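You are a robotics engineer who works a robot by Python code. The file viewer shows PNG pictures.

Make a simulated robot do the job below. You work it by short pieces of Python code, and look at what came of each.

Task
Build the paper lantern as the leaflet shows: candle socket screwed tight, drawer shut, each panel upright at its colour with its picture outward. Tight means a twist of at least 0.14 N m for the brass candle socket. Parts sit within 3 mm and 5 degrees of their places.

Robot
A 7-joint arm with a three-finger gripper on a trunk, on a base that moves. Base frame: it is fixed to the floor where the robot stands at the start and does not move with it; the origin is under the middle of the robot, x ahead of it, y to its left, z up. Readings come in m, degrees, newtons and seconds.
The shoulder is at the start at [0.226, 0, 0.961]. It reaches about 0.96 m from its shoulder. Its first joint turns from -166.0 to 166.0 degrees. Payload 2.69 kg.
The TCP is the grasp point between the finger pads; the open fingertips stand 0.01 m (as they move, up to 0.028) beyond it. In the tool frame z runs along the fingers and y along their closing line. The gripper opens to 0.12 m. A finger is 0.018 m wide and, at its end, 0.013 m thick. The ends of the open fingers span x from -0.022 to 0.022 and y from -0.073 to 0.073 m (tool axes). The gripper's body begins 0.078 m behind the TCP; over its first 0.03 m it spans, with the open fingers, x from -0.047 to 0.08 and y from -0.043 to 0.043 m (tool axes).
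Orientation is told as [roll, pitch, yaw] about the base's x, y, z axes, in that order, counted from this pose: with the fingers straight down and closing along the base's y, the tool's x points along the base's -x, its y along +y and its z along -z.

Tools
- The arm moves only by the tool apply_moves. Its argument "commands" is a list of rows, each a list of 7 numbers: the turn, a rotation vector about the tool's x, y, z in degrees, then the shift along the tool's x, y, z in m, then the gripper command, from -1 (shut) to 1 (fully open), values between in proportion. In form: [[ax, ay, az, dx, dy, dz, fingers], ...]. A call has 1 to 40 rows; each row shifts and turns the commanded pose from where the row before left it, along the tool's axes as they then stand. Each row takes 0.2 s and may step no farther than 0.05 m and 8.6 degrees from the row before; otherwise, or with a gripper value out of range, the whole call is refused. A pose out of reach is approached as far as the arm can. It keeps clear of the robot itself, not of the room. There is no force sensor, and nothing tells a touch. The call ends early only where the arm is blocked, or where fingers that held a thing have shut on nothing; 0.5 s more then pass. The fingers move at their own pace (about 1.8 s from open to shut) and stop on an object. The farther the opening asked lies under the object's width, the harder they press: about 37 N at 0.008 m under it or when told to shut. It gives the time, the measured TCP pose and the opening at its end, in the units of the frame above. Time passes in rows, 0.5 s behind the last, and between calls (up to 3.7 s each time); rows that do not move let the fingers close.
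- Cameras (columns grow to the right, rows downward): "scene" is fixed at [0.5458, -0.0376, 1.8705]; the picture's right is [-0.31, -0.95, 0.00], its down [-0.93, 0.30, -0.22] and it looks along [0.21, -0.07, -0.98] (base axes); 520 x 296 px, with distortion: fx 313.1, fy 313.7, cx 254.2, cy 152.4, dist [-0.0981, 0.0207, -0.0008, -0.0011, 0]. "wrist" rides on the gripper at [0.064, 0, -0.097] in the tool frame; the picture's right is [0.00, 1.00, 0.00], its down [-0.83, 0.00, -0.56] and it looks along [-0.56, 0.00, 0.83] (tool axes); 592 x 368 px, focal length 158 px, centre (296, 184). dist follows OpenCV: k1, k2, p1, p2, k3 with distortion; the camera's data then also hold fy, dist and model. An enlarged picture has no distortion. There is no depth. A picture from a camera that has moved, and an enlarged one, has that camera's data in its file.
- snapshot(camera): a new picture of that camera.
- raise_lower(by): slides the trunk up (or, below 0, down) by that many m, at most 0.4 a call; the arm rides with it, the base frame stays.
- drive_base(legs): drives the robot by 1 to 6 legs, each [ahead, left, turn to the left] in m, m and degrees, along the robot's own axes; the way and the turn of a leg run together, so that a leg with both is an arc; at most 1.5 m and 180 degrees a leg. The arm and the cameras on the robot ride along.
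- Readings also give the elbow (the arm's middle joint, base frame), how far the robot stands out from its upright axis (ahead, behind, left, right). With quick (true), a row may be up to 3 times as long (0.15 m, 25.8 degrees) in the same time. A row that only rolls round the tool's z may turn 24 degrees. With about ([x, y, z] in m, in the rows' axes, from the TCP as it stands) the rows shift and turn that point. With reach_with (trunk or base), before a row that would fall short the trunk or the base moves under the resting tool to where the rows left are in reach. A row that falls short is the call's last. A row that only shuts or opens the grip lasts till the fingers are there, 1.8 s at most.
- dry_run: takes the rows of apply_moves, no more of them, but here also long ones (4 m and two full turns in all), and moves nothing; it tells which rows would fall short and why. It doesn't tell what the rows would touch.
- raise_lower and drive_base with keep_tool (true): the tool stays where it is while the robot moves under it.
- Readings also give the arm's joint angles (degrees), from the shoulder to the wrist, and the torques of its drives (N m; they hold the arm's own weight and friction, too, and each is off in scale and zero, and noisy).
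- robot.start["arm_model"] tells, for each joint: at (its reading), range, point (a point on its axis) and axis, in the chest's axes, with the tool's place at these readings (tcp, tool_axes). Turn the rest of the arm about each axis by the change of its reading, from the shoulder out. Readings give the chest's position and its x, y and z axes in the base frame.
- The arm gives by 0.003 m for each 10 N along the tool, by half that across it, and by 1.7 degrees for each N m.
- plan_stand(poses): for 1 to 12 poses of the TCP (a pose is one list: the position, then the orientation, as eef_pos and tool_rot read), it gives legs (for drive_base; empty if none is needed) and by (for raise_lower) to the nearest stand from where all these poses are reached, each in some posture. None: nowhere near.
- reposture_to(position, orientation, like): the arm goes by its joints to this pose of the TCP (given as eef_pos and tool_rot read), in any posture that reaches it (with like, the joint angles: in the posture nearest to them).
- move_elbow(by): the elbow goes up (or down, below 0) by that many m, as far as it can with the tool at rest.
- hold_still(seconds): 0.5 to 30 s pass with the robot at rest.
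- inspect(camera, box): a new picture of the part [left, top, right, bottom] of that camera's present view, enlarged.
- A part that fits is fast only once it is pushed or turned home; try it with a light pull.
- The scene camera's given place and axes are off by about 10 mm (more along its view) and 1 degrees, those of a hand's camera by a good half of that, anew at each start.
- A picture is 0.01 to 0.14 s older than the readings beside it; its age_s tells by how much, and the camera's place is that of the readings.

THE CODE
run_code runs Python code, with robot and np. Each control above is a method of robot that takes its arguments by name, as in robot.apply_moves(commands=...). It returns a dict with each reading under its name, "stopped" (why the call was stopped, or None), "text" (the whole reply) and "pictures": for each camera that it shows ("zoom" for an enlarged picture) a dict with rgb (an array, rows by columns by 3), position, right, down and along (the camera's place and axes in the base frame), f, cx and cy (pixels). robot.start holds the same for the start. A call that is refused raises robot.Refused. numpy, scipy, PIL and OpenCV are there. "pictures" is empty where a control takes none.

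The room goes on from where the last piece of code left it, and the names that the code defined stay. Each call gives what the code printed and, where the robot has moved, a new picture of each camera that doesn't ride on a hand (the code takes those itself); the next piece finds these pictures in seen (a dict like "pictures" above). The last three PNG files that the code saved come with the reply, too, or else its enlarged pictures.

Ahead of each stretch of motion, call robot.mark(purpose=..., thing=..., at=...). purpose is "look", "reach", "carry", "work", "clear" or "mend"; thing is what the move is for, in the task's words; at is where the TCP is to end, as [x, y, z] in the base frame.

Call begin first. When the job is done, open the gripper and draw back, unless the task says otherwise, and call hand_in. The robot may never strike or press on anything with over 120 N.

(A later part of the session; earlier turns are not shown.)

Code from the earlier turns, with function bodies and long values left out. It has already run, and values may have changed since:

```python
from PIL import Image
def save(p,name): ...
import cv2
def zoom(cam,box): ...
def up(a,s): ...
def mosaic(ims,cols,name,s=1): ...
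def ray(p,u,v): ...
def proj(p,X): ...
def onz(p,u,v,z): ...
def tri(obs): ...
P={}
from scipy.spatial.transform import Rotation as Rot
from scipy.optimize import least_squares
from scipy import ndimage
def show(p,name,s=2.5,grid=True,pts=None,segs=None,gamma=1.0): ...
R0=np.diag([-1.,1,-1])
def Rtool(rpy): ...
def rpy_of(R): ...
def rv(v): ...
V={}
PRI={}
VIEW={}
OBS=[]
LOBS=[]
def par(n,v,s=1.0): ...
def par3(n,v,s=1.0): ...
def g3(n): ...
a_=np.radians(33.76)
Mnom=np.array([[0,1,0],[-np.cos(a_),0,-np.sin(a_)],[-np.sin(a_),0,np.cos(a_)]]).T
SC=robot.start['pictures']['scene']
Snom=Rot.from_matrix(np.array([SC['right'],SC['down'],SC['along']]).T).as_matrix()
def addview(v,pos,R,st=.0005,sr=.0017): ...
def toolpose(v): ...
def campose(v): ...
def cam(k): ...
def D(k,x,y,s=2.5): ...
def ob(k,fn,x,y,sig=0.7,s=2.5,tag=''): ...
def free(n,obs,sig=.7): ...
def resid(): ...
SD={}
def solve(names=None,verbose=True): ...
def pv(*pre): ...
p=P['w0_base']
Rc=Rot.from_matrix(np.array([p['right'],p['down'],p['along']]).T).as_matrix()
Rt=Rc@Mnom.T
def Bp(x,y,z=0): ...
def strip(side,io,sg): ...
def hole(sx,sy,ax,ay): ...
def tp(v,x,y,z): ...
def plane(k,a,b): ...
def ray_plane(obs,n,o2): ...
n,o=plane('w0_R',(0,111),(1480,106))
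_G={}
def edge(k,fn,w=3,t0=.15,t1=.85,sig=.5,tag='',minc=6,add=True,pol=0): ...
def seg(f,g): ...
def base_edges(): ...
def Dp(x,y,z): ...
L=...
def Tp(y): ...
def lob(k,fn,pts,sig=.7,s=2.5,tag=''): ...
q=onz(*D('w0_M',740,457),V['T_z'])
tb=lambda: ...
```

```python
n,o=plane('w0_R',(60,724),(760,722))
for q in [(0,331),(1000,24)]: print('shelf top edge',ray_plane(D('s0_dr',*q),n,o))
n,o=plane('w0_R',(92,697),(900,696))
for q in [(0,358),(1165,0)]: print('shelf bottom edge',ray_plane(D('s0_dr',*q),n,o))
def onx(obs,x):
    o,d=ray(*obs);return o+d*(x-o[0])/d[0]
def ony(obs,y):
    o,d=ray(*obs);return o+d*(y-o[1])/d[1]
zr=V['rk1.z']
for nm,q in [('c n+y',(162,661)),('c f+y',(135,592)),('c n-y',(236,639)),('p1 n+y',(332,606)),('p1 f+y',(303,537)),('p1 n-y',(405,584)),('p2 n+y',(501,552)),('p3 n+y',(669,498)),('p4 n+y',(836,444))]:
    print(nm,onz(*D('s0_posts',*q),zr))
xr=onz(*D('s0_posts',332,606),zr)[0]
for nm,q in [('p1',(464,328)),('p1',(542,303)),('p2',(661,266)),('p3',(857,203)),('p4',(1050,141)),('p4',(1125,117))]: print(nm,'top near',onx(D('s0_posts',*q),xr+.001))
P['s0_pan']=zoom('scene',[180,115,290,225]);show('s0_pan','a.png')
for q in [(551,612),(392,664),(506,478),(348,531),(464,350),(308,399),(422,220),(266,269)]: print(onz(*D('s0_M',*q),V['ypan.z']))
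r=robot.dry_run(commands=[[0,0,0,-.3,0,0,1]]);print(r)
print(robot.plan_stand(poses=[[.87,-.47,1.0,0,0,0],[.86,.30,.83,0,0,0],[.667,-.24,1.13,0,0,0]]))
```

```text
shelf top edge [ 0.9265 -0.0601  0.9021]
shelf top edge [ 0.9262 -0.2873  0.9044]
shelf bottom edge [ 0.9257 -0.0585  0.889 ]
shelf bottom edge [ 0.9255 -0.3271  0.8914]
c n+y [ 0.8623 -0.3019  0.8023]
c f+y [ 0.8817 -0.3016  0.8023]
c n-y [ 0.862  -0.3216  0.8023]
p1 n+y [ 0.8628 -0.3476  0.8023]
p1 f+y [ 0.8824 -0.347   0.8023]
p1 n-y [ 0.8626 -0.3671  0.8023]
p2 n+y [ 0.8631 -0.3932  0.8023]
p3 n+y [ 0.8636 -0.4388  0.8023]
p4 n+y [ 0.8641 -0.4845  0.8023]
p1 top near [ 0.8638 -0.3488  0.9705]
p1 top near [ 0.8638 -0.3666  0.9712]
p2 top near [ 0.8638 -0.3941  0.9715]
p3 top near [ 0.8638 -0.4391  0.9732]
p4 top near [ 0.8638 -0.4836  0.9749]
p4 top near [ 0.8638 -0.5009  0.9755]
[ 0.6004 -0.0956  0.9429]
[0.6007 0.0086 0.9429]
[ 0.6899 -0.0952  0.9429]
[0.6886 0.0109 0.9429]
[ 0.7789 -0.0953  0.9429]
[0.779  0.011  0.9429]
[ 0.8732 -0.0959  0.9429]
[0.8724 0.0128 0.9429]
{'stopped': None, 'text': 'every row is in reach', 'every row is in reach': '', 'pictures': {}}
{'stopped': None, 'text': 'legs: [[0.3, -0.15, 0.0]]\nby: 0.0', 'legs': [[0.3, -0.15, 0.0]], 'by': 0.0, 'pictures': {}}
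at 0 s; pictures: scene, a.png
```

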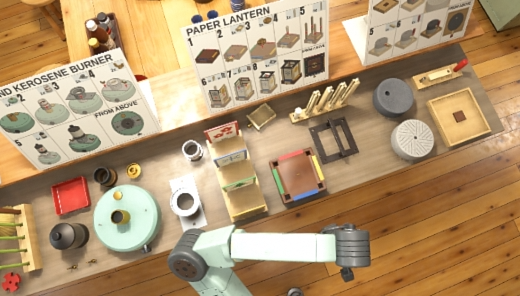

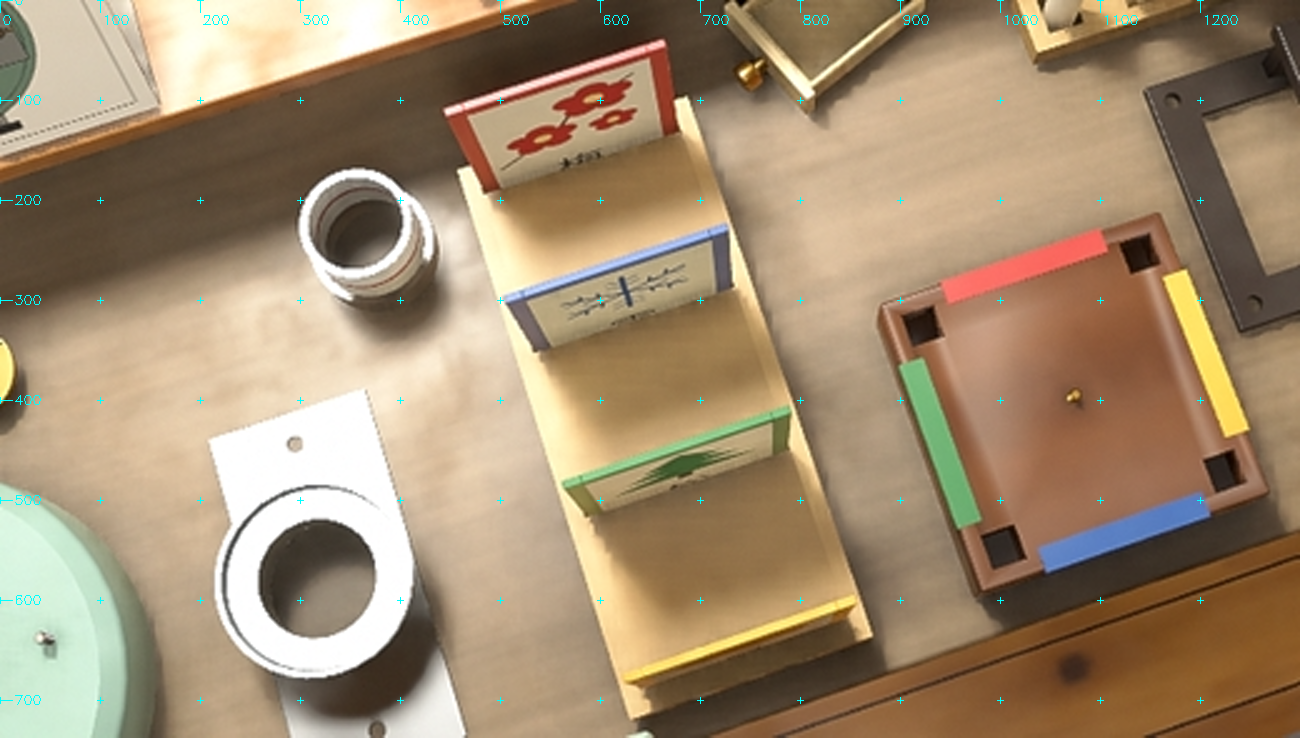

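```python
for q in [(622,205),(656,204),(1143,203),(1175,202),(140,208)]: print('leg',onz(*D('w0_M',*q),0))
P['s0_leaf']=zoom('scene',[270,0,400,90])
show('s0_leaf','a.png')
AM=robot.start['arm_model'];Q0=np.array(AM['at']);QL=np.array(AM['range']);AP=np.array(AM['point']);AX=np.array(AM['axis']);AX/=np.linalg.norm(AX,axis=1)[:,None]
TA=Rot.from_matrix(np.array(AM['tool_axes']).T).as_matrix()
def fk(q,chest,hd=0):
    R=rv([0,0,np.radians(hd)]);t=np.array(chest,float);pts=[];ax=[]
    for i in range(7):
        pts.append(R@AP[i]+t);ax.append(R@AX[i])
        Ri=rv(AX[i]*np.radians(q[i]-Q0[i]));t=t+R@(AP[i]-Ri@AP[i]);R=R@Ri
    return R@np.array(AM['tcp'])+t,R@TA,np.array(pts),np.array(ax)
def ik(p,R,chest,q0,hd=0,m=3):
    mid=QL.mean(1);half=(QL[:,1]-QL[:,0])/2
    def f(q):
        a,b,_,_=fk(q,chest,hd)
        return np.concatenate([(a-p)*1000,Rot.from_matrix(b@R.T).as_rotvec()*300,0.5*((q-mid)/half)**5,(q-q0)*.001])
    s=least_squares(f,np.clip(q0,QL[:,0]+m+.1,QL[:,1]-m-.1),bounds=(QL[:,0]+m,QL[:,1]-m),max_nfev=80)
    return s.x,np.linalg.norm(s.fun[:6])
def Rz(d): return rv([0,0,np.radians(d)])
def Rx(d): return rv([np.radians(d),0,0])
def Ry(d): return rv([0,np.radians(d),0])
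poses={'drawer':([.877,-.163,.827],Rtool([0,-20,22])),'drins':([.49,-.262,.84],Rtool([0,-20,90])),'sock':([.86,.30,.83],Rtool([0,0,0])),'stud':([.667,-.241,.87],Rtool([0,0,0])),
'p4':([.874,-.494,.97],Rtool([0,0,0])),'p4up':([.874,-.494,1.0],Rtool([0,0,0])),'panR':([.727,-.241,1.155],Rtool([0,0,90])),'panB':([.608,-.241,1.155],Rtool([0,0,90])),'panY':([.667,-.30,1.155],Rtool([0,0,0])),'panG':([.667,-.18,1.155],Rtool([0,0,0])),'frame':([.75,-.415,.85],Rtool([0,0,0]))}
for bx,by in [(.2,-.1),(.22,-.05),(.2,-.2)]:
    print(bx,by)
    for k,(p,R) in poses.items():
        ch=[bx+.124,by,1.035];q,e=ik(np.array(p),R,ch,Q0);print('  ',k,q.round(0),round(e,1),fk(q,ch)[2][3].round(2))
```

```text
leg [ 0.6191 -0.3774  0.    ]
leg [ 0.6175 -0.3316  0.    ]
leg [0.6118 0.3202 0.    ]
leg [0.6103 0.3625 0.    ]
leg [ 0.6273 -1.0289  0.    ]
0.2 -0.1
   drawer [-49.  99.  92. 126. 104.  86.  80.] 0.0 [0.68 0.15 1.09]
   drins [  2. 106.  90. 144.  61.  90. -53.] 30.2 [ 0.77 -0.15  1.13]
   sock [-85.  94.  90.  90.  90.  90. 169.] 45.8 [0.49 0.25 1.06]
   stud [-44. 100.  78. 144.  75.  88.  79.] 0.0 [0.7  0.12 1.11]
   p4 [  3. 107.  87.  73.  74.  98. 102.] 0.0 [ 0.76 -0.15  1.15]
   p4up [  4. 110.  86.  70.  73. 101. 104.] 0.0 [ 0.76 -0.16  1.16]
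   panR [-42. 120.  52. 106.  47. 112.   6.] 0.0 [0.67 0.08 1.23]
   panB [-40. 119.  38. 119.  36. 111. -15.] 0.0 [0.67 0.08 1.23]
   panY [-29. 120.  49. 109.  45. 112.  80.] 0.0 [0.7  0.02 1.23]
   panG [-56. 119.  41. 117.  39. 112.  96.] 0.0 [0.61 0.14 1.23]
   frame [-13.  99.  89. 113.  81.  88.  80.] 0.0 [ 0.78 -0.05  1.09]
0.22 -0.05
   drawer [-42. 100.  93. 127. 103.  88.  72.] 0.0 [0.73 0.16 1.09]
   drins [  9. 102.  89. 143.  64.  91. -60.] 0.0 [ 0.79 -0.14  1.11]
   sock [-87.  91.  86.  96.  90.  93. 169.] 15.4 [0.5  0.31 1.04]
   stud [-32. 100.  79. 142.  75.  88.  69.] 0.0 [0.76 0.11 1.11]
   p4 [ 11. 108.  88.  66.  74.  98. 101.] 0.0 [ 0.77 -0.15  1.14]
   p4up [ 12. 110.  87.  63.  73. 101. 102.] 0.0 [ 0.77 -0.16  1.16]
   panR [-32. 120.  53. 105.  48. 112.  -2.] 0.0 [0.71 0.08 1.23]
   panB [-26. 119.  41. 117.  38. 112. -25.] 0.0 [0.73 0.06 1.23]
   panY [-18. 120.  52. 106.  47. 112.  73.] 0.0 [0.74 0.02 1.23]
   panG [-44. 119.  42. 116.  39. 112.  84.] 0.0 [0.68 0.14 1.23]
   frame [ -5.  99.  89. 108.  81.  88.  76.] 0.0 [ 0.8  -0.06  1.09]
0.2 -0.2
   drawer [-65.  97.  91. 128. 105.  84.  93.] 0.0 [0.61 0.11 1.08]
   drins [ -7. 113.  95. 144.  56.  88. -40.] 107.7 [ 0.76 -0.19  1.17]
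   sock [-86.  99.  98.  84.  90.  81. 169.] 101.1 [0.48 0.15 1.09]
   stud [-64.  99.  77. 144.  71.  91.  99.] 26.7 [0.61 0.1  1.1 ]
   p4 [-14. 107.  82.  89.  73.  98. 102.] 0.0 [ 0.76 -0.15  1.15]
   p4up [-13. 109.  80.  86.  71. 100. 103.] 0.0 [ 0.76 -0.16  1.16]
   panR [-62. 119.  48. 110.  44. 112.  21.] 0.0 [0.59 0.05 1.23]
   panB [-70. 118.  32. 124.  30. 111.   8.] 0.0 [0.55 0.08 1.23]
   panY [-52. 119.  42. 116.  40. 112.  92.] 0.0 [0.63 0.02 1.23]
   panG [-80. 118.  40. 118.  37. 112. 118.] 0.0 [0.5  0.1  1.23]
   frame [-30.  99.  86. 125.  80.  88.  85.] 0.0 [ 0.75 -0.05  1.1 ]
at 0 s; pictures: a.png
```

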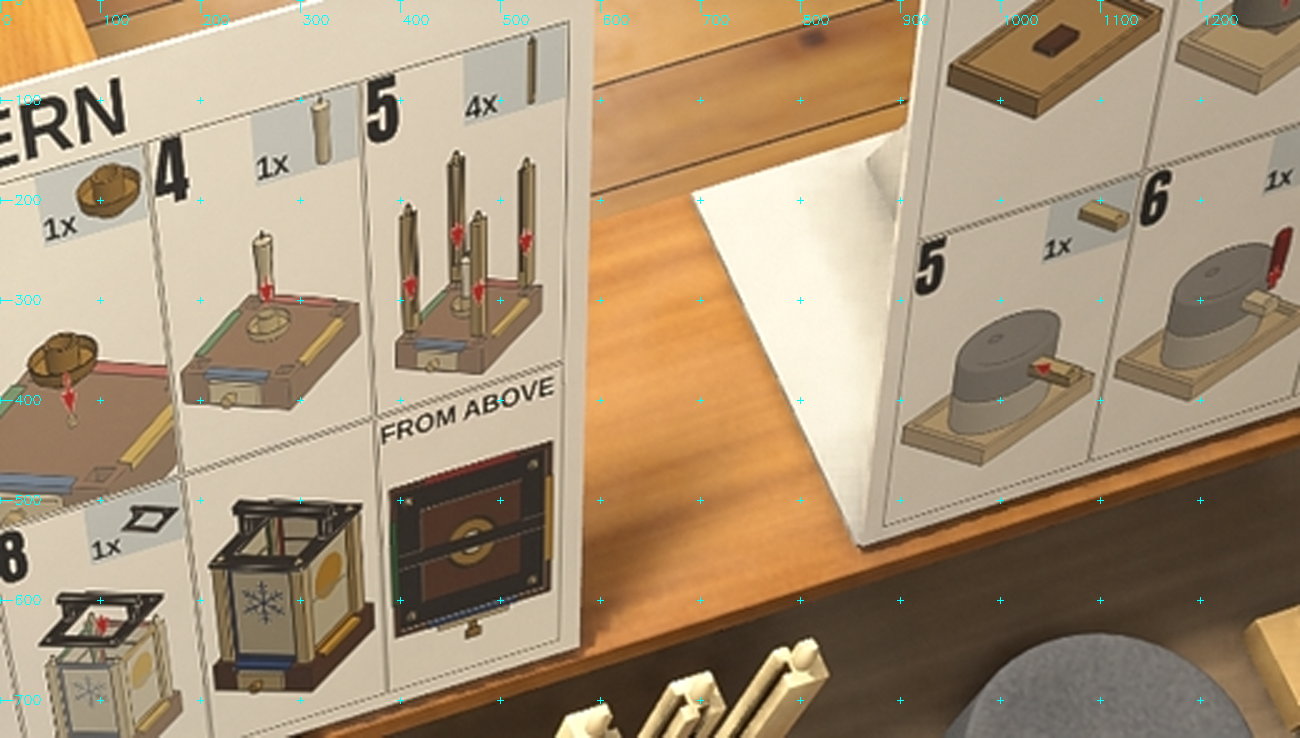

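```python
poses.update({'sock':([.86,.30,.83],Rtool([0,0,90])),'p4up':([.874,-.494,1.03],Rtool([0,0,90])),'redup':([.872,-.042,1.0],Rtool([0,0,180]))})
for bx,by in [(.17,-.03),(.19,-.04)]:
    print(bx,by)
    for k,(p,R) in poses.items():
        ch=[bx+.124,by,1.035];q,e=ik(np.array(p),R,ch,Q0);print('  ',k,q.round(0),round(e,1),fk(q,ch)[2][3].round(2))
a=onz(*D('s0_leaf',579,648),.906);print(a, ony(D('s0_leaf',593,0),a[1]))
```

```text
0.17 -0.03
   drawer [-36.  99.  94. 116. 103.  87.  77.] 0.0 [0.7  0.15 1.09]
   drins [  4. 103.  90. 137.  66.  93. -49.] 0.0 [ 0.74 -0.09  1.12]
   sock [-79.  98.  94.  87.  82.  87.  82.] 0.0 [0.5  0.31 1.08]
   stud [-30. 100.  82. 133.  77.  89.  77.] 0.0 [0.72 0.12 1.11]
   p4 [ 20. 107.  94.  47.  75.  99. 113.] 0.0 [ 0.71 -0.18  1.14]
   p4up [ 25. 112.  95.  36.  73. 104.  28.] 0.0 [ 0.68 -0.2   1.17]
   panR [-28. 121.  59.  97.  53. 112.   4.] 0.0 [0.67 0.08 1.24]
   panB [-25. 119.  47. 111.  44. 112. -17.] 0.0 [0.68 0.08 1.23]
   panY [-16. 121.  58.  99.  52. 112.  81.] 0.0 [0.69 0.03 1.24]
   panG [-40. 119.  49. 110.  45. 112.  90.] 0.0 [0.64 0.14 1.23]
   frame [-2. 99. 91. 98. 81. 88. 84.] 0.0 [ 0.75 -0.05  1.09]
   redup [ 54. 106. -74. 100. -71. 102.  50.] 0.0 [ 0.62 -0.29  1.15]
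0.19 -0.04
   drawer [-39.  99.  93. 121. 103.  87.  75.] 0.0 [0.71 0.15 1.09]
   drins [  5. 103.  90. 140.  65.  92. -54.] 0.0 [ 0.76 -0.11  1.12]
   sock [-82.  98.  93.  89.  82.  87.  83.] 0.0 [0.5  0.31 1.08]
   stud [-31. 100.  81. 137.  76.  89.  74.] 0.0 [0.73 0.11 1.11]
   p4 [ 15. 107.  91.  56.  75.  99. 107.] 0.0 [ 0.74 -0.17  1.14]
   p4up [ 19. 112.  91.  48.  73. 104.  21.] 0.0 [ 0.72 -0.18  1.17]
   panR [-30. 121.  56. 101.  51. 112.   2.] 0.0 [0.69 0.08 1.23]
   panB [-26. 119.  45. 114.  41. 112. -20.] 0.0 [0.7  0.07 1.23]
   panY [-18. 120.  55. 102.  50. 112.  78.] 0.0 [0.71 0.02 1.23]
   panG [-42. 119.  46. 113.  43. 112.  88.] 0.0 [0.66 0.14 1.23]
   frame [ -3.  99.  90. 102.  81.  88.  81.] 0.0 [ 0.77 -0.05  1.09]
   redup [ 56. 109. -74. 104. -67. 100.  52.] 0.0 [ 0.63 -0.3   1.16]
[ 0.9346 -0.4369  0.906 ] [ 1.0734 -0.4369  1.1424]
at 0 s; pictures: none, as the robot has not moved
```

```python
robot.mark(purpose='reach',thing='drawer',at=[0.63,-0.24,1.018])
r=robot.raise_lower(by=0.07,keep_tool=True);print(r['text'])
r=robot.drive_base(legs=[[0.18,-0.03,0]]);print(r['text']);LAST=r
p=robot.snapshot(camera='wrist')['pictures']['wrist'];P['w1_full']=p
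def tool_from_cam(p):
    Rc=Rot.from_matrix(np.array([p['right'],p['down'],p['along']]).T).as_matrix();Rt=Rc@Mnom.T
    return p['position']-Rt@[.064,0,-.097],Rt
a,b=tool_from_cam(p);print(a,rpy_of(b))
show(p,'a.png')
```

```text
t: 1.5
eef_pos: [0.45, -0.2114, 1.0178]
tool_rot: [0.0, -0.1, 0.0]
opening: 0.1203
joint angles: [-26.1, 106.7, 57.9, 127.8, 56.4, 103.1, 69.5]
joint torques: [0.32, 11.86, -7.79, -4.64, -0.01, -0.02, -0.14]
elbow: [0.5436, 0.1204, 1.1532]
trunk travel left (down, up): [-0.608, 0.005]
robot x, y, heading: [0.002, 0.0001, -0.0]
stands out: [0.618, 0.306, 0.306, 0.306]
chest position: [0.127, -0.0001, 1.0324]
chest axes: [[1.0, 0.0, 0.0002], [0.0, 1.0, 0.0], [-0.0002, 0.0, 1.0]]
t: 3.3
eef_pos: [0.6283, -0.2415, 1.018]
tool_rot: [0.0, -0.1, 0.1]
opening: 0.1203
joint angles: [-26.2, 106.8, 57.8, 127.7, 56.3, 103.1, 69.6]
joint torques: [0.67, 12.58, -7.93, -5.01, -0.08, 0.11, -0.09]
elbow: [0.7238, 0.0911, 1.1543]
trunk travel left (down, up): [-0.608, 0.005]
robot x, y, heading: [0.1769, -0.0333, 0.1]
stands out: [0.619, 0.306, 0.306, 0.306]
chest position: [0.3042, -0.0301, 1.0312]
chest axes: [[1.0, 0.0015, -0.0003], [-0.0015, 1.0, 0.0001], [0.0003, -0.0001, 1.0]]
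[ 0.6291 -0.2415  1.0175] [ 0.0812 -0.0256  0.3097]
at 3 s; pictures: scene, a.png
```

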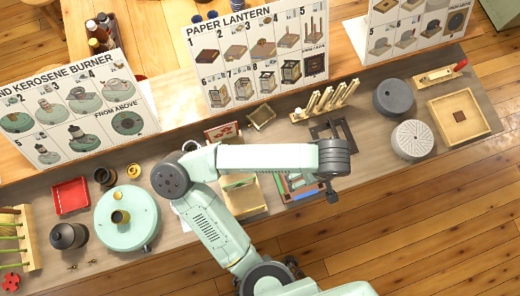

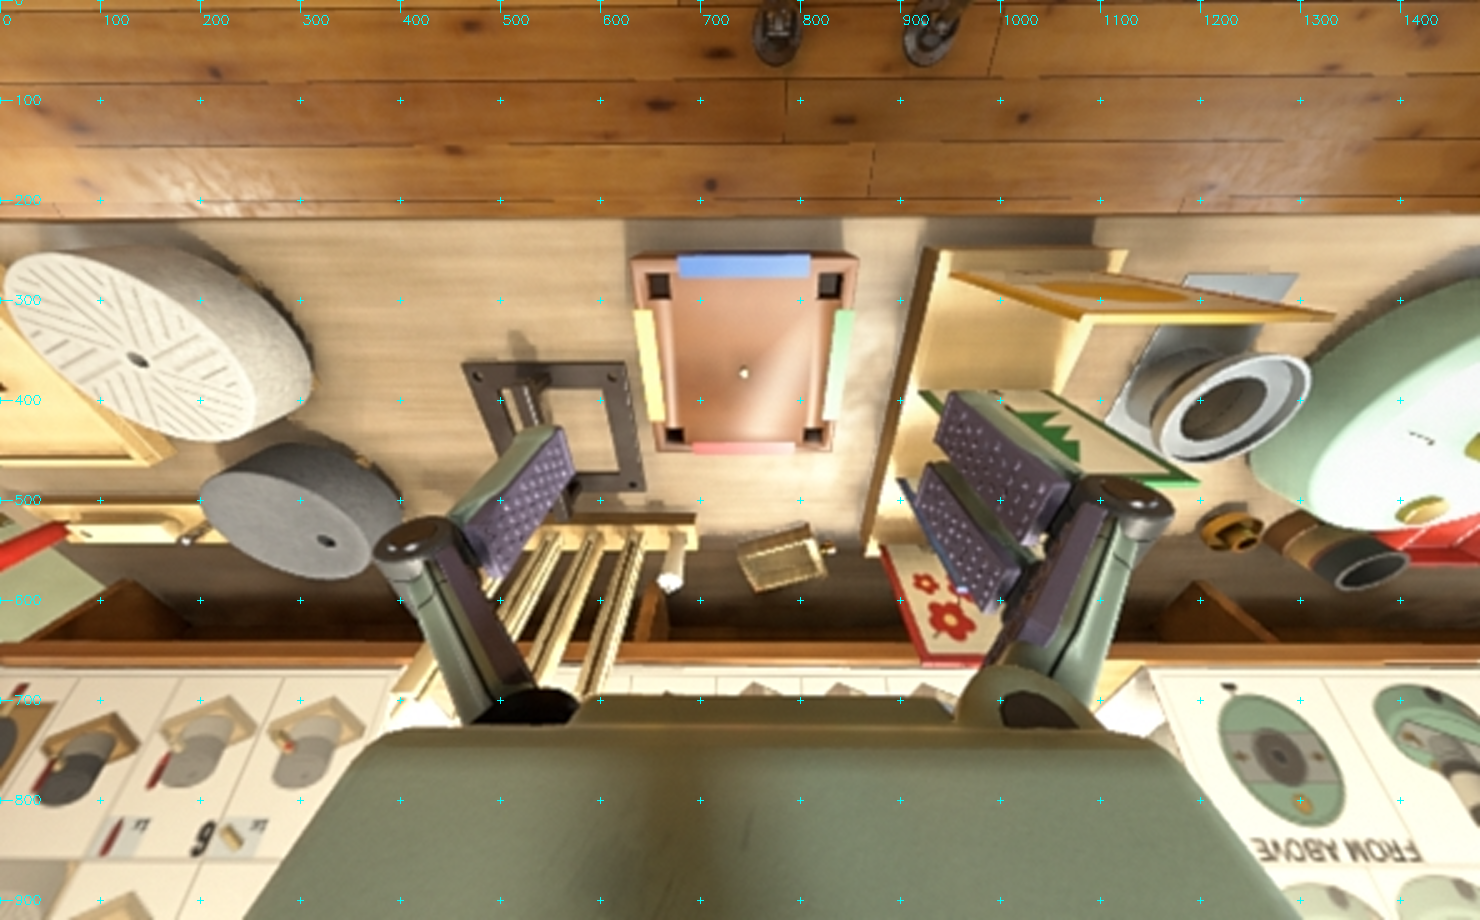

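```python
RAW={}
def newview(v,r=None):
    r=r or LAST
    p=robot.snapshot(camera='wrist')['pictures']['wrist'];P[v+'_full']=p
    a,b=tool_from_cam(p);Re=Rtool(r['tool_rot']);e=np.array(r['eef_pos'])
    RAW[v]=(e,Re,a,b,r['opening'])
    dr=Rot.from_matrix(b@Re.T).as_rotvec()
    addview(v,(a+e)/2,rv(dr/2)@Re,.0005,.0017)
    print(v,'cam-eef (tool mm)',(Re.T@(a-e)*1000).round(1),'deg',np.degrees(Re.T@dr).round(2))
def zat(k,X,half=50):
    v=k.split('_')[0]
    if v[0]=='s':
        o,R=campose('s');d=(np.array(X)-o)@R;x,y=d[:2]/d[2];r2=x*x+y*y;g=1-.0981*r2+.0207*r2*r2;u,w=254.2+313.1*x*g,152.4+313.7*y*g;W,H=520,296
    else:
        u,w=proj(cam(v+'_full'),X);W,H=592,368
    hh=half*H/W;u=np.clip(u,half,W-half);w=np.clip(w,hh,H-hh)
    P[k]=zoom('scene' if v[0]=='s' else 'wrist',[float(u-half),float(w-hh),float(u+half),float(w+hh)]);_G.pop(k,None)
newview('w1')
zat('w1_base',Bp(-.012,0),72);zat('w1_dr',Dp(.04,0,.03),50)
def box_edges(fn,tag=''):
    # fn(a,b,c) with a,b,c in 0/1 gives the corners
    E=[]
    for a in(0,1):
        for b in(0,1):
            E+=[((lambda a=a,b=b:(fn(0,a,b),fn(1,a,b))),tag+'x%d%d'%(a,b)),((lambda a=a,b=b:(fn(a,0,b),fn(a,1,b))),tag+'y%d%d'%(a,b)),((lambda a=a,b=b:(fn(a,b,0),fn(a,b,1))),tag+'z%d%d'%(a,b))]
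    return E
def drawer_edges(F):
    return box_edges(lambda a,b,c:F(a*V['D_L'],(2*b-1)*V['D_w'],c*V['D_h']),'b')+box_edges(lambda a,b,c:F((a-1)*V['D_pt'],(2*b-1)*V['D_pw'],c*V['D_ph']),'p')
show('w1_base','a.png',segs=[e() for e,t in base_edges()]);show('w1_dr','b.png',segs=[e() for e,t in drawer_edges(Dp)],gamma=.8)
```

```text
w1 cam-eef (tool mm) [-0.8 -0.   0.5] deg [-0.08  0.07 -0.21]
at 3 s; pictures: a.png, b.png
```

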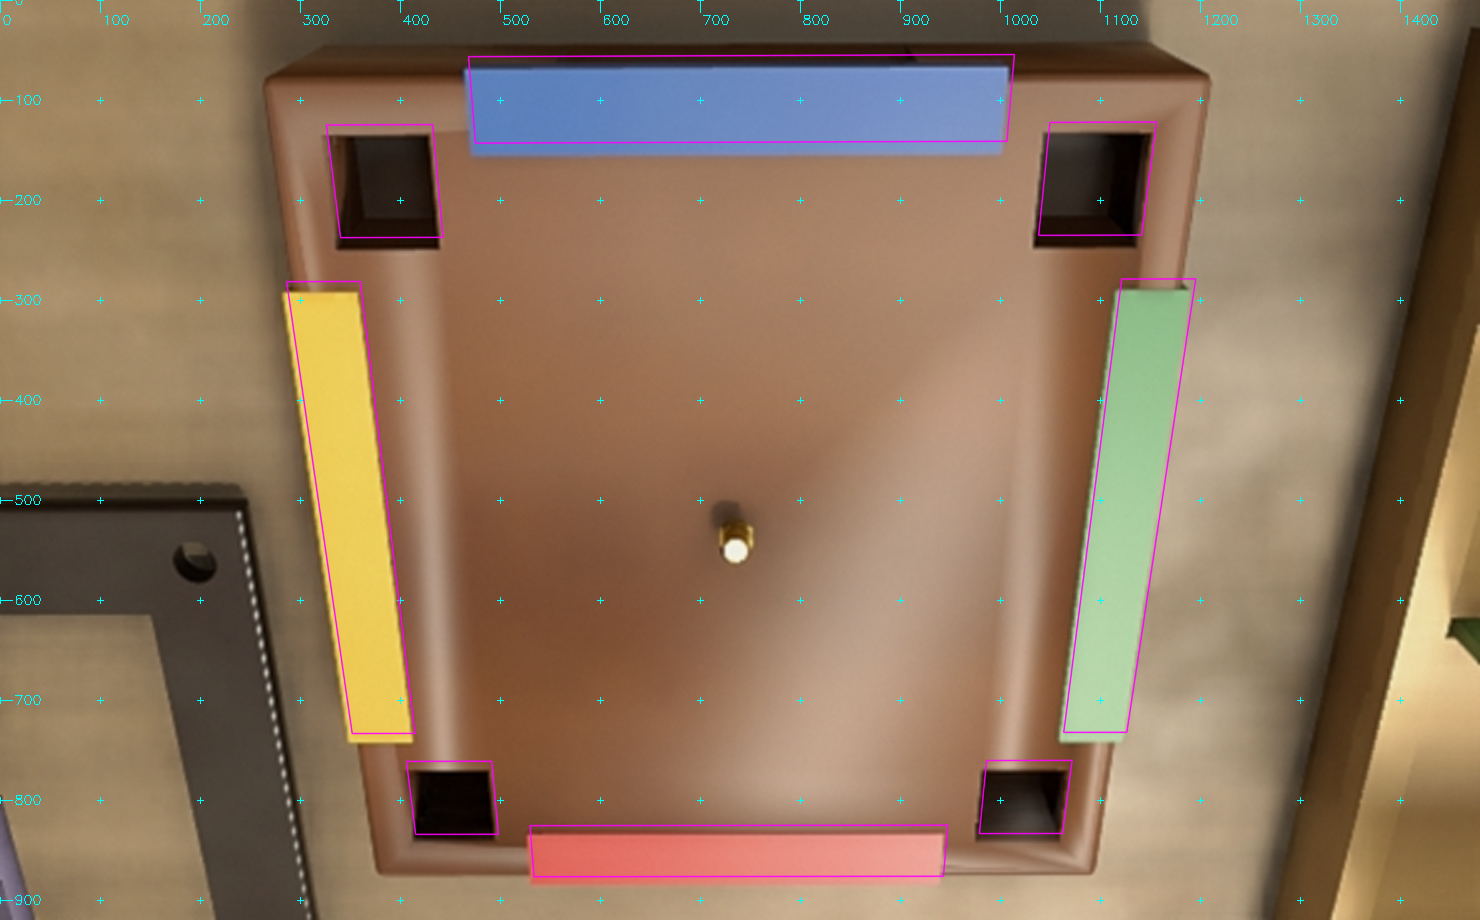

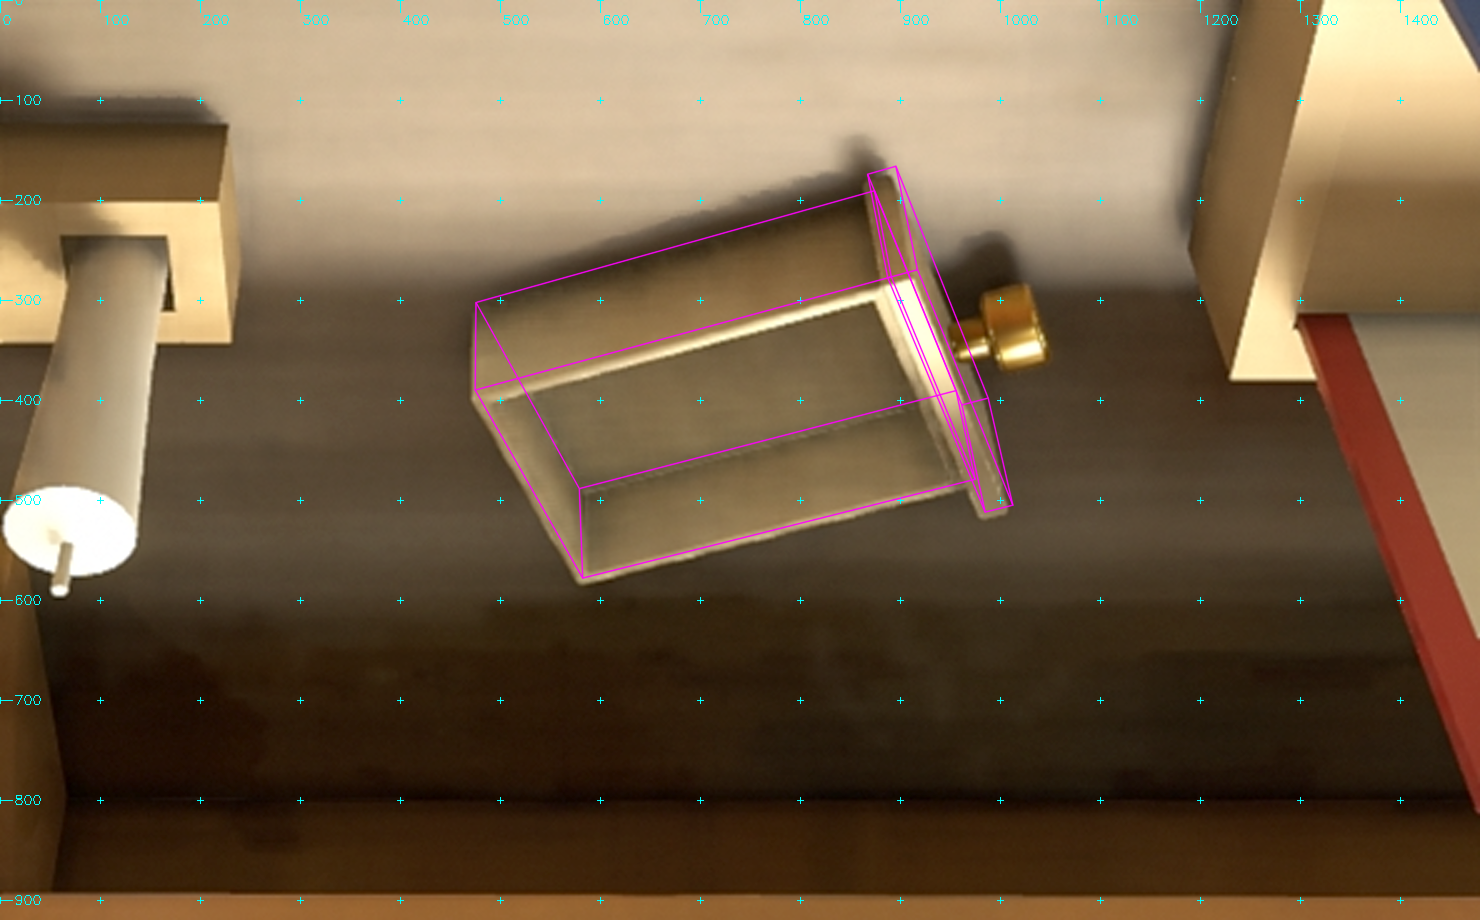

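```python
for fn,q in [(strip('b','o',-1),(465,69)),(strip('b','o',1),(1009,67)),(strip('r','o',-1),(531,884)),(strip('r','o',1),(939,884))]: ob('w1_base',fn,*q,1.5)
def obf(k,n,x,y,sig=.7,s=2.5): ob(k,lambda:g3(n),x,y,sig,s,tag=n)
obf('w1_base','stud',736,550);obf('w1_base','fh1',195,562);obf('w1_dr','rk1',218,202);obf('w1_dr','rk2',232,343);obf('w1_dr','rk3',228,124);obf('w1_dr','cand',70,531);obf('w1_dr','wick',60,590)
obf('w1_full','mill1',138,359);obf('w1_full','mill2',326,541);obf('w1_full','chim',1372,570);obf('w1_full','ypan',1082,321)
solve()
for k in ['w0_base','w1_base','s0_base']:
    print(k,sum(edge(k,e,2.5,tag=t) is not None for e,t in base_edges()))
OBS[:]=[o for o in OBS if not o[5].startswith('base') and not o[5].startswith('dr')]
par('D_pitch',0,.05);par('D_pb',0,.003)
def Dp(x,y,z): return g3('D')+rv([0,0,V['D_th']])@rv([0,V['D_pitch'],0])@np.array([x,y,z])
def dc(F,n):
    return {'rft':lambda:F(V['D_L'],V['D_w'],V['D_h']),'rnt':lambda:F(V['D_L'],-V['D_w'],V['D_h']),'rnb':lambda:F(V['D_L'],-V['D_w'],0),
    'pnt':lambda:F(-V['D_pt'],-V['D_pw'],V['D_ph']),'qnt':lambda:F(0,-V['D_pw'],V['D_ph']),'pnb':lambda:F(-V['D_pt'],-V['D_pw'],V['D_pb']),'qnb':lambda:F(0,-V['D_pw'],V['D_pb']),'pft':lambda:F(-V['D_pt'],V['D_pw'],V['D_ph']),'qft':lambda:F(0,V['D_pw'],V['D_ph'])}[n]
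L=[('rft',(553,635),(657,162),(579,586)),('rnt',(446,494),(821,342),(470,398)),('rnb',(453,397),(815,378),(472,310)),('pnt',(832,414),(546,581),(913,276)),('qnt',(806,420),(565,567),(882,286)),('pnb',(823,295),(545,617),(892,174)),('pft',(935,586),(357,366),(1009,511)),('qft',(910,593),(375,352),(980,519))]
for n,a,b,c in L: ob('w0_dr',dc(Dp,n),*a,tag='dr'+n);ob('s0_dr',dc(Dp,n),*b,tag='dr'+n);ob('w1_dr',dc(Dp,n),*c,tag='dr'+n)
for k in ['s0_M','s0_R','w0_R','w0_L','w1_full']:
    print(k,edge(k,tb,2,0,1,tag='table') is not None)
solve();pv('sct','scr','wmt','wmr','w0t','w0r','w1t','w1r','B','T','D','stud','rk1','rk3','cand','sock')
par('B_half',.0775,.005);par('S_w',.031,.01);par('S_lo',-.035,.02);par('S_hi',-.012,.02);par('B_H',.044,.02)
def slot(sy,hi): return lambda:Bp(-V['B_so']+.001,sy*V['S_w'],V['S_hi'] if hi else V['S_lo'])
show('w0_base','a.png',gamma=.5)
zat('w1_sock',g3('sock'),49);show('w1_sock','b.png',gamma=.7)
zat('s1_sock',g3('sock'),43);show('s1_sock','c.png')
```

```text
rms 0.35 n 238
w0_base 32
w1_base 32
s0_base 32
s0_M False
s0_R True
w0_R False
w0_L False
w1_full False
rms 0.69 n 360
  badL w1_base ho1-1(1, -1)(-1, -1) [-1.7 -5. ]
sct.x=0.0044(3.5)  sct.y=-0.0026(3.2)  sct.z=0.0062(4.3)
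scr.x=-0.0088(3.1)  scr.y=-0.0132(3.3)  scr.z=-0.0036(3.6)
wmt.x=0.0707(0.4)  wmt.y=-0.0028(0.5)  wmt.z=-0.1014(0.7)
wmr.x=0.0051(1.7)  wmr.y=0.0020(1.7)  wmr.z=-0.0026(3.5)
w0t.x=0.0001(0.8)  w0t.y=-0.0001(0.6)  w0t.z=0.0001(0.5)
w0r.x=0.0002(1.4)  w0r.y=-0.0005(1.4)  w0r.z=-0.0002(1.3)
w1t.x=-0.0000(0.5)  w1t.y=0.0001(0.5)  w1t.z=-0.0000(0.4)
w1r.x=-0.0001(1.4)  w1r.y=0.0003(1.4)  w1r.z=0.0001(1.3)
B.x=0.6702(1.0)  B.y=-0.2420(0.6)  B.z=0.8235(1.7)  B_th=0.0101(3.5)  B_hp=0.0599(0.3)  B_hs=0.0089(0.1)  B_sl=0.0441(0.2)  B_si=0.0659(0.3)  B_so=0.0790(0.4)  B_sz=0.0011(0.1)
T_z=0.8000(1000.0)  T_x=0.5571(6.4)  T_th=0.0106(8.7)
D.x=0.9032(2.3)  D.y=-0.1572(1.4)  D.z=0.7788(2.2)  D_th=-1.1871(4.3)  D_L=0.0839(0.5)  D_w=0.0303(0.3)  D_h=0.0234(0.4)  D_pw=0.0349(0.2)  D_pt=0.0058(0.2)  D_ph=0.0278(0.8)  D_pitch=-0.0004(8.0)  D_pb=-0.0001(0.8)
stud.x=0.6702(1.1)  stud.y=-0.2421(0.7)  stud.z=0.8327(1.8)
rk1.x=0.8582(2.1)  rk1.y=-0.2932(1.2)  rk1.z=0.7994(2.0)
rk3.x=0.8571(2.1)  rk3.y=-0.2934(1.2)  rk3.z=0.7789(2.1)
cand.x=0.8768(2.8)  cand.y=-0.3132(1.3)  cand.z=0.8592(2.2)
sock.x=0.8643(3.3)  sock.y=0.3022(3.6)  sock.z=0.8096(2.8)
at 3 s; pictures: a.png, b.png, c.png
```

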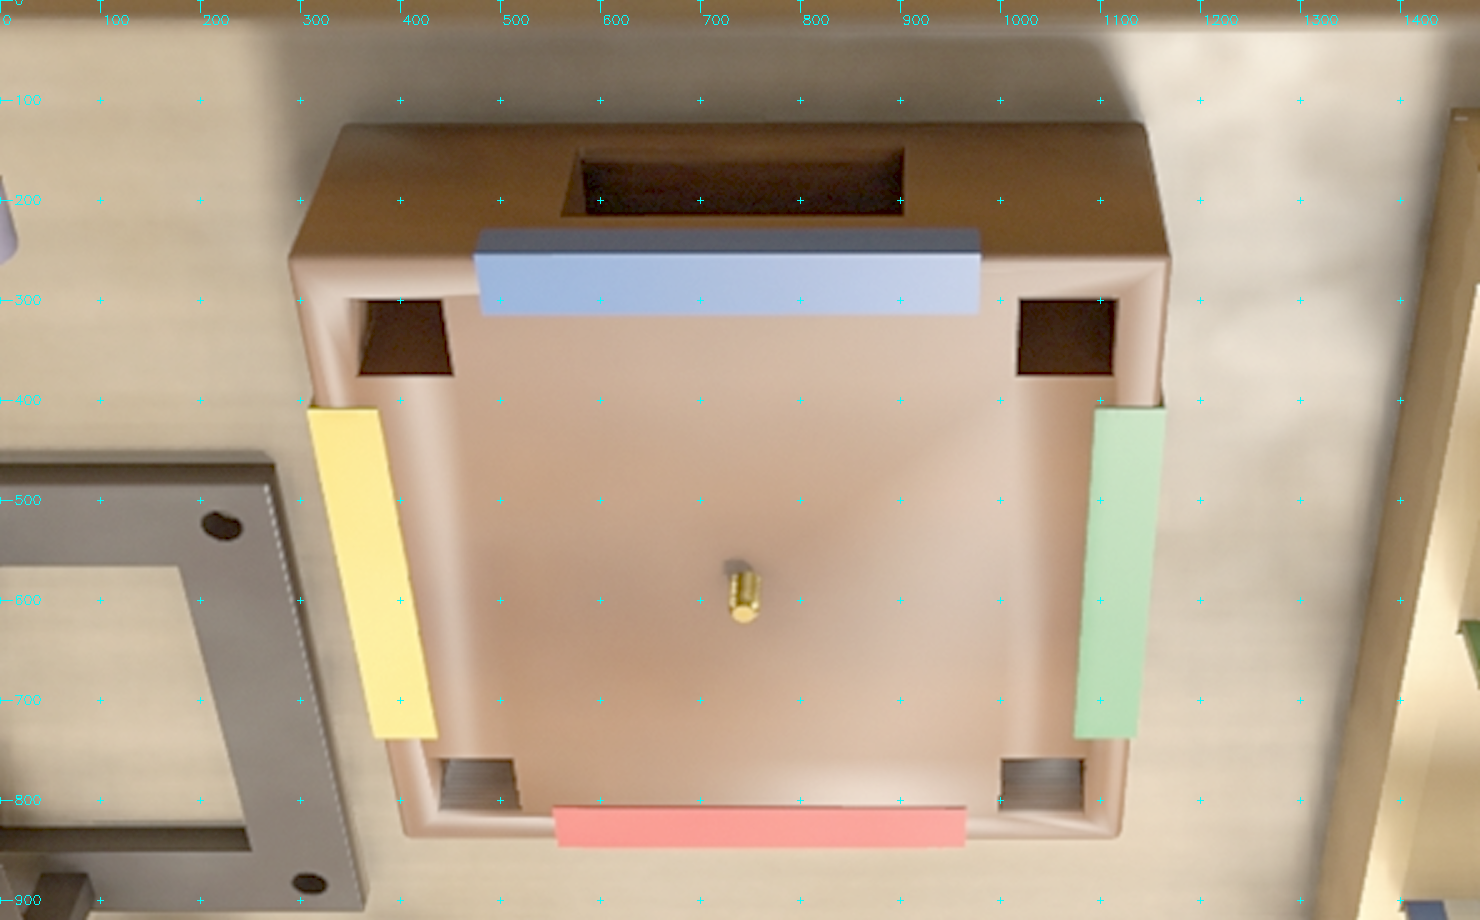

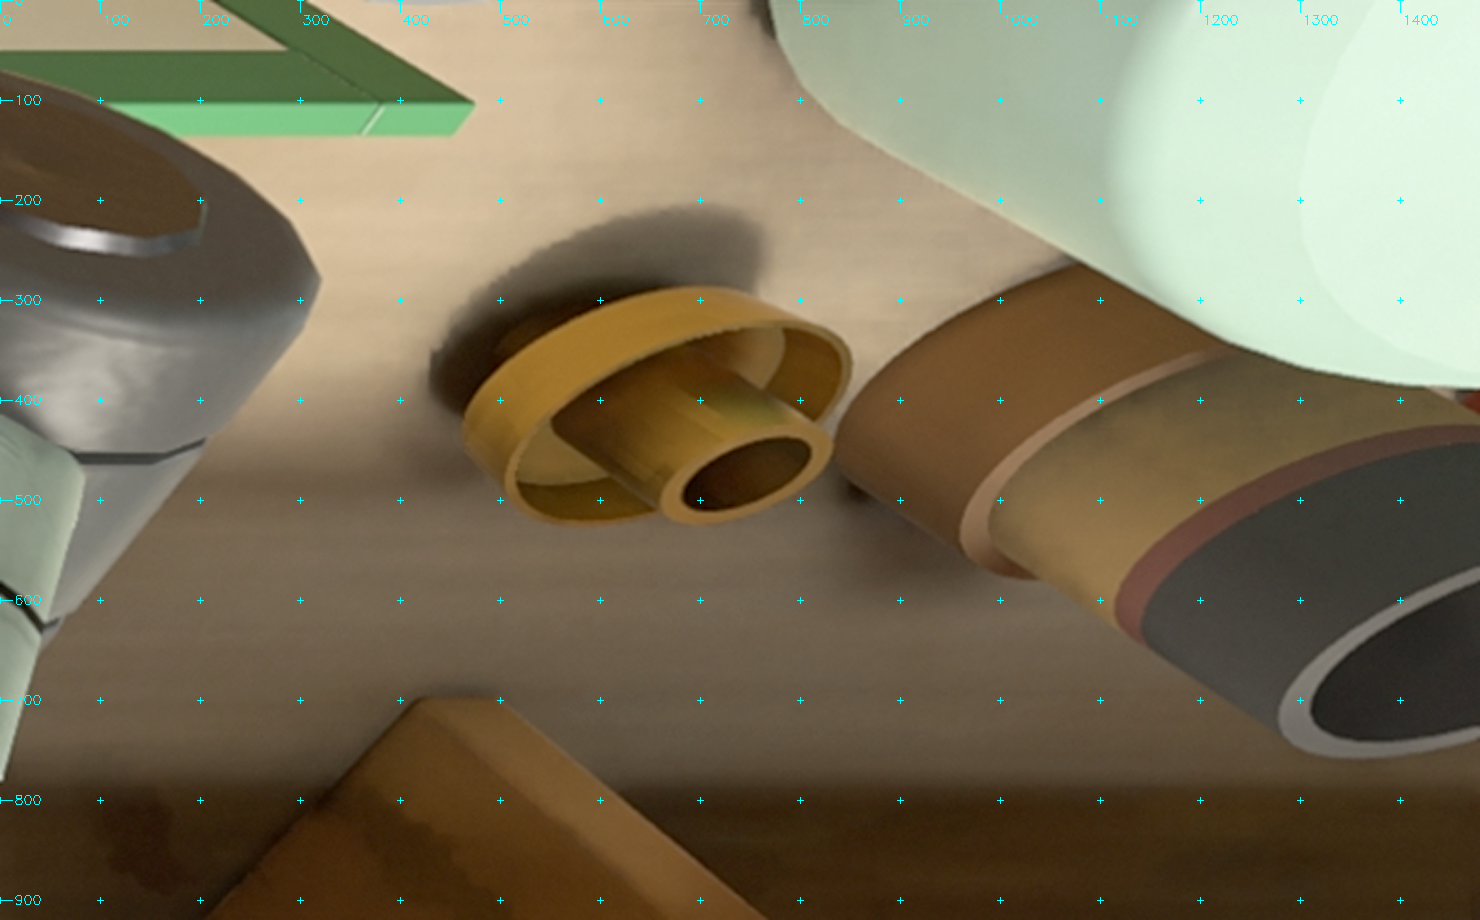

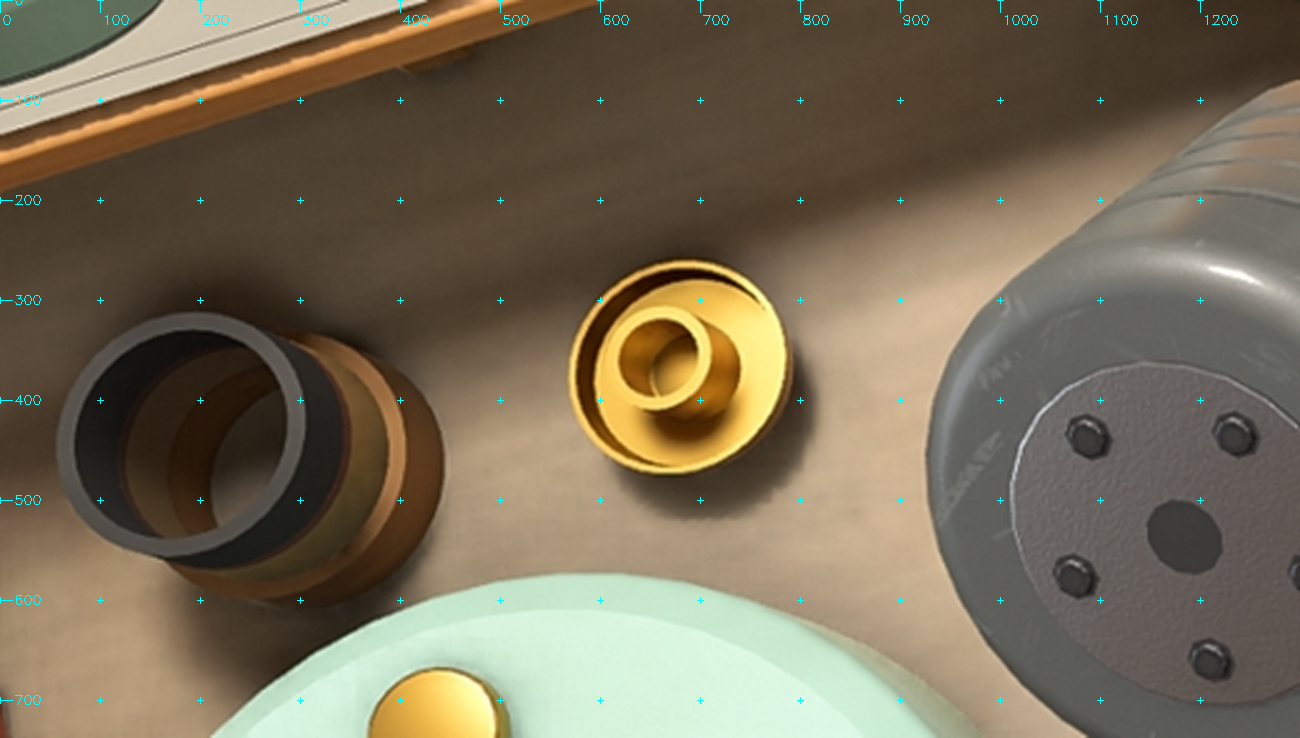

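```python
def bot(sy): return lambda:np.array([*Bp(-V['B_half'],sy*V['B_half'])[:2],V['T_z']])
def slot(sy,hi): return lambda:Bp(-V['B_half'],sy*V['S_w'],V['S_hi'] if hi else V['S_lo'])
par('B_half',.078,.0003);V['T_z']=.779;par('D_pitch',0,.001);par('D_pb',0,.0001)
def Dp(x,y,z): return np.array([V['D.x'],V['D.y'],V['T_z']])+rv([0,0,V['D_th']])@np.array([x,y,z])
OBS[:]=[o for o in OBS if not o[5].startswith('dr')]
for n,a,b,c in L: ob('w0_dr',dc(Dp,n),*a,tag='dr'+n);ob('s0_dr',dc(Dp,n),*b,tag='dr'+n);ob('w1_dr',dc(Dp,n),*c,tag='dr'+n)
for k in ['w0_base','w1_base']: print(edge(k,seg(bot(-1),bot(1)),3,minc=2,tag='bottom'))
for sy,hi,q in [(-1,0,(577,149)),(1,0,(905,147)),(-1,1,(559,217)),(1,1,(904,215))]: ob('w0_base',slot(sy,hi),*q,tag='slot')
obf('w1_sock','sock',746,474);obf('s1_sock','sock',659,357)
free('knob',[('w0_dr',934,428),('w1_dr',1015,327),('s0_dr',410,525)],1)
par('H_x',.93);par('H_z',.9);par('H_t',.013,.01)
def Hl(b): return lambda:(np.array([V['H_x']-V['B_th']*-.3,-.54,V['H_z']-b*V['H_t']]),np.array([V['H_x']-V['B_th']*.3,.06,V['H_z']-b*V['H_t']]))
lob('w0_R',Hl(0),[(60,724),(760,722)]);lob('w0_R',Hl(1),[(92,697),(900,696)]);lob('s0_dr',Hl(0),[(0,331),(1000,24)],1.5);lob('s0_dr',Hl(1),[(0,358),(1165,0)]);lob('w1_dr',Hl(1),[(100,892),(1400,896)])
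solve();pv('wmt','wmr','B','T','D','S','H','knob','sock')
print('knob in D',rv([0,0,-V['D_th']])@(g3('knob')-Dp(0,0,0)))
for q in [(981,293),(1028,283),(1051,361),(1004,372),(955,361)]: print(rv([0,0,-V['D_th']])@(onz(*D('w1_dr',*q),V['knob.z'])-Dp(0,0,0)))
for q in [(374,516),(415,565),(406,487),(446,537)]: print(rv([0,0,-V['D_th']])@(onz(*D('s0_dr',*q),V['knob.z'])-Dp(0,0,0)))
# finger geometry in the tool frame
def intool(v,X): p,R=toolpose(v);return (np.asarray(X)-p)@R
def tray(k,x,y,s=2.5):
    o,d=ray(*D(k,x,y,s));p,R=toolpose(k.split('_')[0]);return (o-p)@R,d@R
def tplane(k,x,y,ax,val,s=2.5):
    o,d=tray(k,x,y,s);return o+d*(val-o[ax])/d[ax]
print('pad root',tplane('w0_f1',655,620,1,-.06),tplane('w0_f1',752,830,1,-.06),tplane('w0_f2',935,398,1,.06),tplane('w0_f2',817,622,1,.06))
for q in [(820,235),(795,285),(510,575),(215,730),(383,655),(590,625),(965,210)]: print('thumb side',tplane('w0_f1',*q,0,.009))
```

```text
[(np.float64(211.4172523786326), np.float64(49.13243264893576)), (np.float64(383.6380045405339), np.float64(48.6814197419242))]
[(np.float64(205.0897176299054), np.float64(17.806164262379177)), (np.float64(383.8335990714213), np.float64(17.201187532572895))]
rms 0.7 n 392
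  badL w1_base ho1-1(1, -1)(-1, -1) [-1.8 -5.1]
wmt.x=0.0707(0.4)  wmt.y=-0.0028(0.5)  wmt.z=-0.1014(0.7)
wmr.x=0.0050(1.5)  wmr.y=0.0019(1.6)  wmr.z=-0.0023(3.5)
B.x=0.6705(0.8)  B.y=-0.2421(0.6)  B.z=0.8230(1.3)  B_th=0.0097(3.5)  B_hp=0.0600(0.2)  B_hs=0.0089(0.0)  B_sl=0.0442(0.2)  B_si=0.0660(0.2)  B_so=0.0791(0.3)  B_sz=0.0011(0.1)  B_half=0.0779(0.2)  B_H=0.0440(20.0)
T_z=0.7785(1.5)  T_x=0.5573(4.8)  T_th=0.0106(8.7)
D.x=0.9036(1.6)  D.y=-0.1572(1.3)  D.z=0.7850(1000.0)  D_th=-1.1868(4.1)  D_L=0.0840(0.4)  D_w=0.0303(0.2)  D_h=0.0234(0.3)  D_pw=0.0349(0.2)  D_pt=0.0058(0.2)  D_ph=0.0279(0.3)  D_pitch=0.0000(1.0)  D_pb=-0.0000(0.1)
S_w=0.0311(0.2)  S_lo=-0.0353(0.5)  S_hi=-0.0126(0.5)
H_x=0.9306(1.7)  H_z=0.9054(1.4)  H_t=0.0150(0.8)
knob.x=0.8969(1.8)  knob.y=-0.1399(1.3)  knob.z=0.7918(1.7)
sock.x=0.8651(2.5)  sock.y=0.3008(2.4)  sock.z=0.8121(1.7)
knob in D [-0.0185  0.0003  0.0133]
[-0.015  -0.0112  0.0133]
[-0.0242 -0.0105  0.0133]
[-0.0231  0.0121  0.0133]
[-0.0136  0.0118  0.0133]
[-0.0053  0.0052  0.0133]
[-0.0234  0.0076  0.0133]
[-0.0237 -0.0081  0.0133]
[-0.0129  0.0083  0.0133]
[-0.0136 -0.0075  0.0133]
pad root [ 0.0104 -0.06   -0.0376] [-0.0059 -0.06   -0.038 ] [ 0.0228  0.06   -0.0374] [ 0.006   0.06   -0.0377]
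thumb side [ 0.009  -0.0722  0.0063]
thumb side [ 0.009  -0.0706 -0.0011]
thumb side [ 0.009  -0.0716 -0.0325]
thumb side [ 0.009  -0.0792 -0.0443]
thumb side [ 0.009  -0.0744 -0.0389]
thumb side [ 0.009  -0.0647 -0.0366]
thumb side [ 0.009  -0.0627  0.0103]
at 3 s; pictures: none, as the robot has not moved
```

```python
def crop(k,x0,y0,x1,y1,name,z=4,lo=None,hi=None,segs=None,pts=None):
    # x0.. in display (2.5x) coordinates; grid is labelled in the same coordinates
    p=cam(k);a=p['rgb'].astype(np.float32);s=2.5*z
    M=np.array([[s,0,(s-1)/2-x0*z],[0,s,(s-1)/2-y0*z]])
    b=cv2.warpAffine(a,M,(int((x1-x0)*z),int((y1-y0)*z)),flags=cv2.INTER_CUBIC)
    lo=np.percentile(b,.5) if lo is None else lo;hi=np.percentile(b,99.5) if hi is None else hi
    b=(np.clip((b-lo)/(hi-lo),0,1)*255).astype(np.uint8)
    st=20 if z>=3 else 50
    for x in range(-(-x0//st)*st,x1,st): cv2.line(b,(int((x-x0)*z),0),(int((x-x0)*z),10),(0,255,255),1);cv2.putText(b,str(x),(int((x-x0)*z)-12,22),0,.4,(0,255,255),1)
    for y in range(-(-y0//st)*st,y1,st): cv2.line(b,(0,int((y-y0)*z)),(10,int((y-y0)*z)),(0,255,255),1);cv2.putText(b,str(y),(12,int((y-y0)*z)+4),0,.4,(0,255,255),1)
    for A,B in (segs or []):
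        q=(((proj(p,np.array([A,B]))*2.5-[x0,y0])*z-.5)*16).round().astype(int)
        if np.abs(q).max()<1e6: cv2.line(b,tuple(map(int,q[0])),tuple(map(int,q[1])),(255,0,255),1,cv2.LINE_AA,4)
    if pts is not None:
        for q in (proj(p,np.array(pts))*2.5-[x0,y0])*z: cv2.drawMarker(b,(int(q[0]),int(q[1])),(255,0,255),0,11,1)
    if name: Image.fromarray(b).save(name)
    return b
crop('w0_base',520,100,960,270,'a.png',3.4,0,70)
zat('s1_l1',[1.0,-.075,1.04],22);zat('s1_l2',[1.0,-.15,1.04],22);zat('s1_l3',[1.02,-.39,1.06],30)
mosaic([P[k]['rgb'] for k in('s1_l1','s1_l2','s1_l3')],2,'b.png',1.6)
```

```text
at 3 s; pictures: a.png, b.png
```

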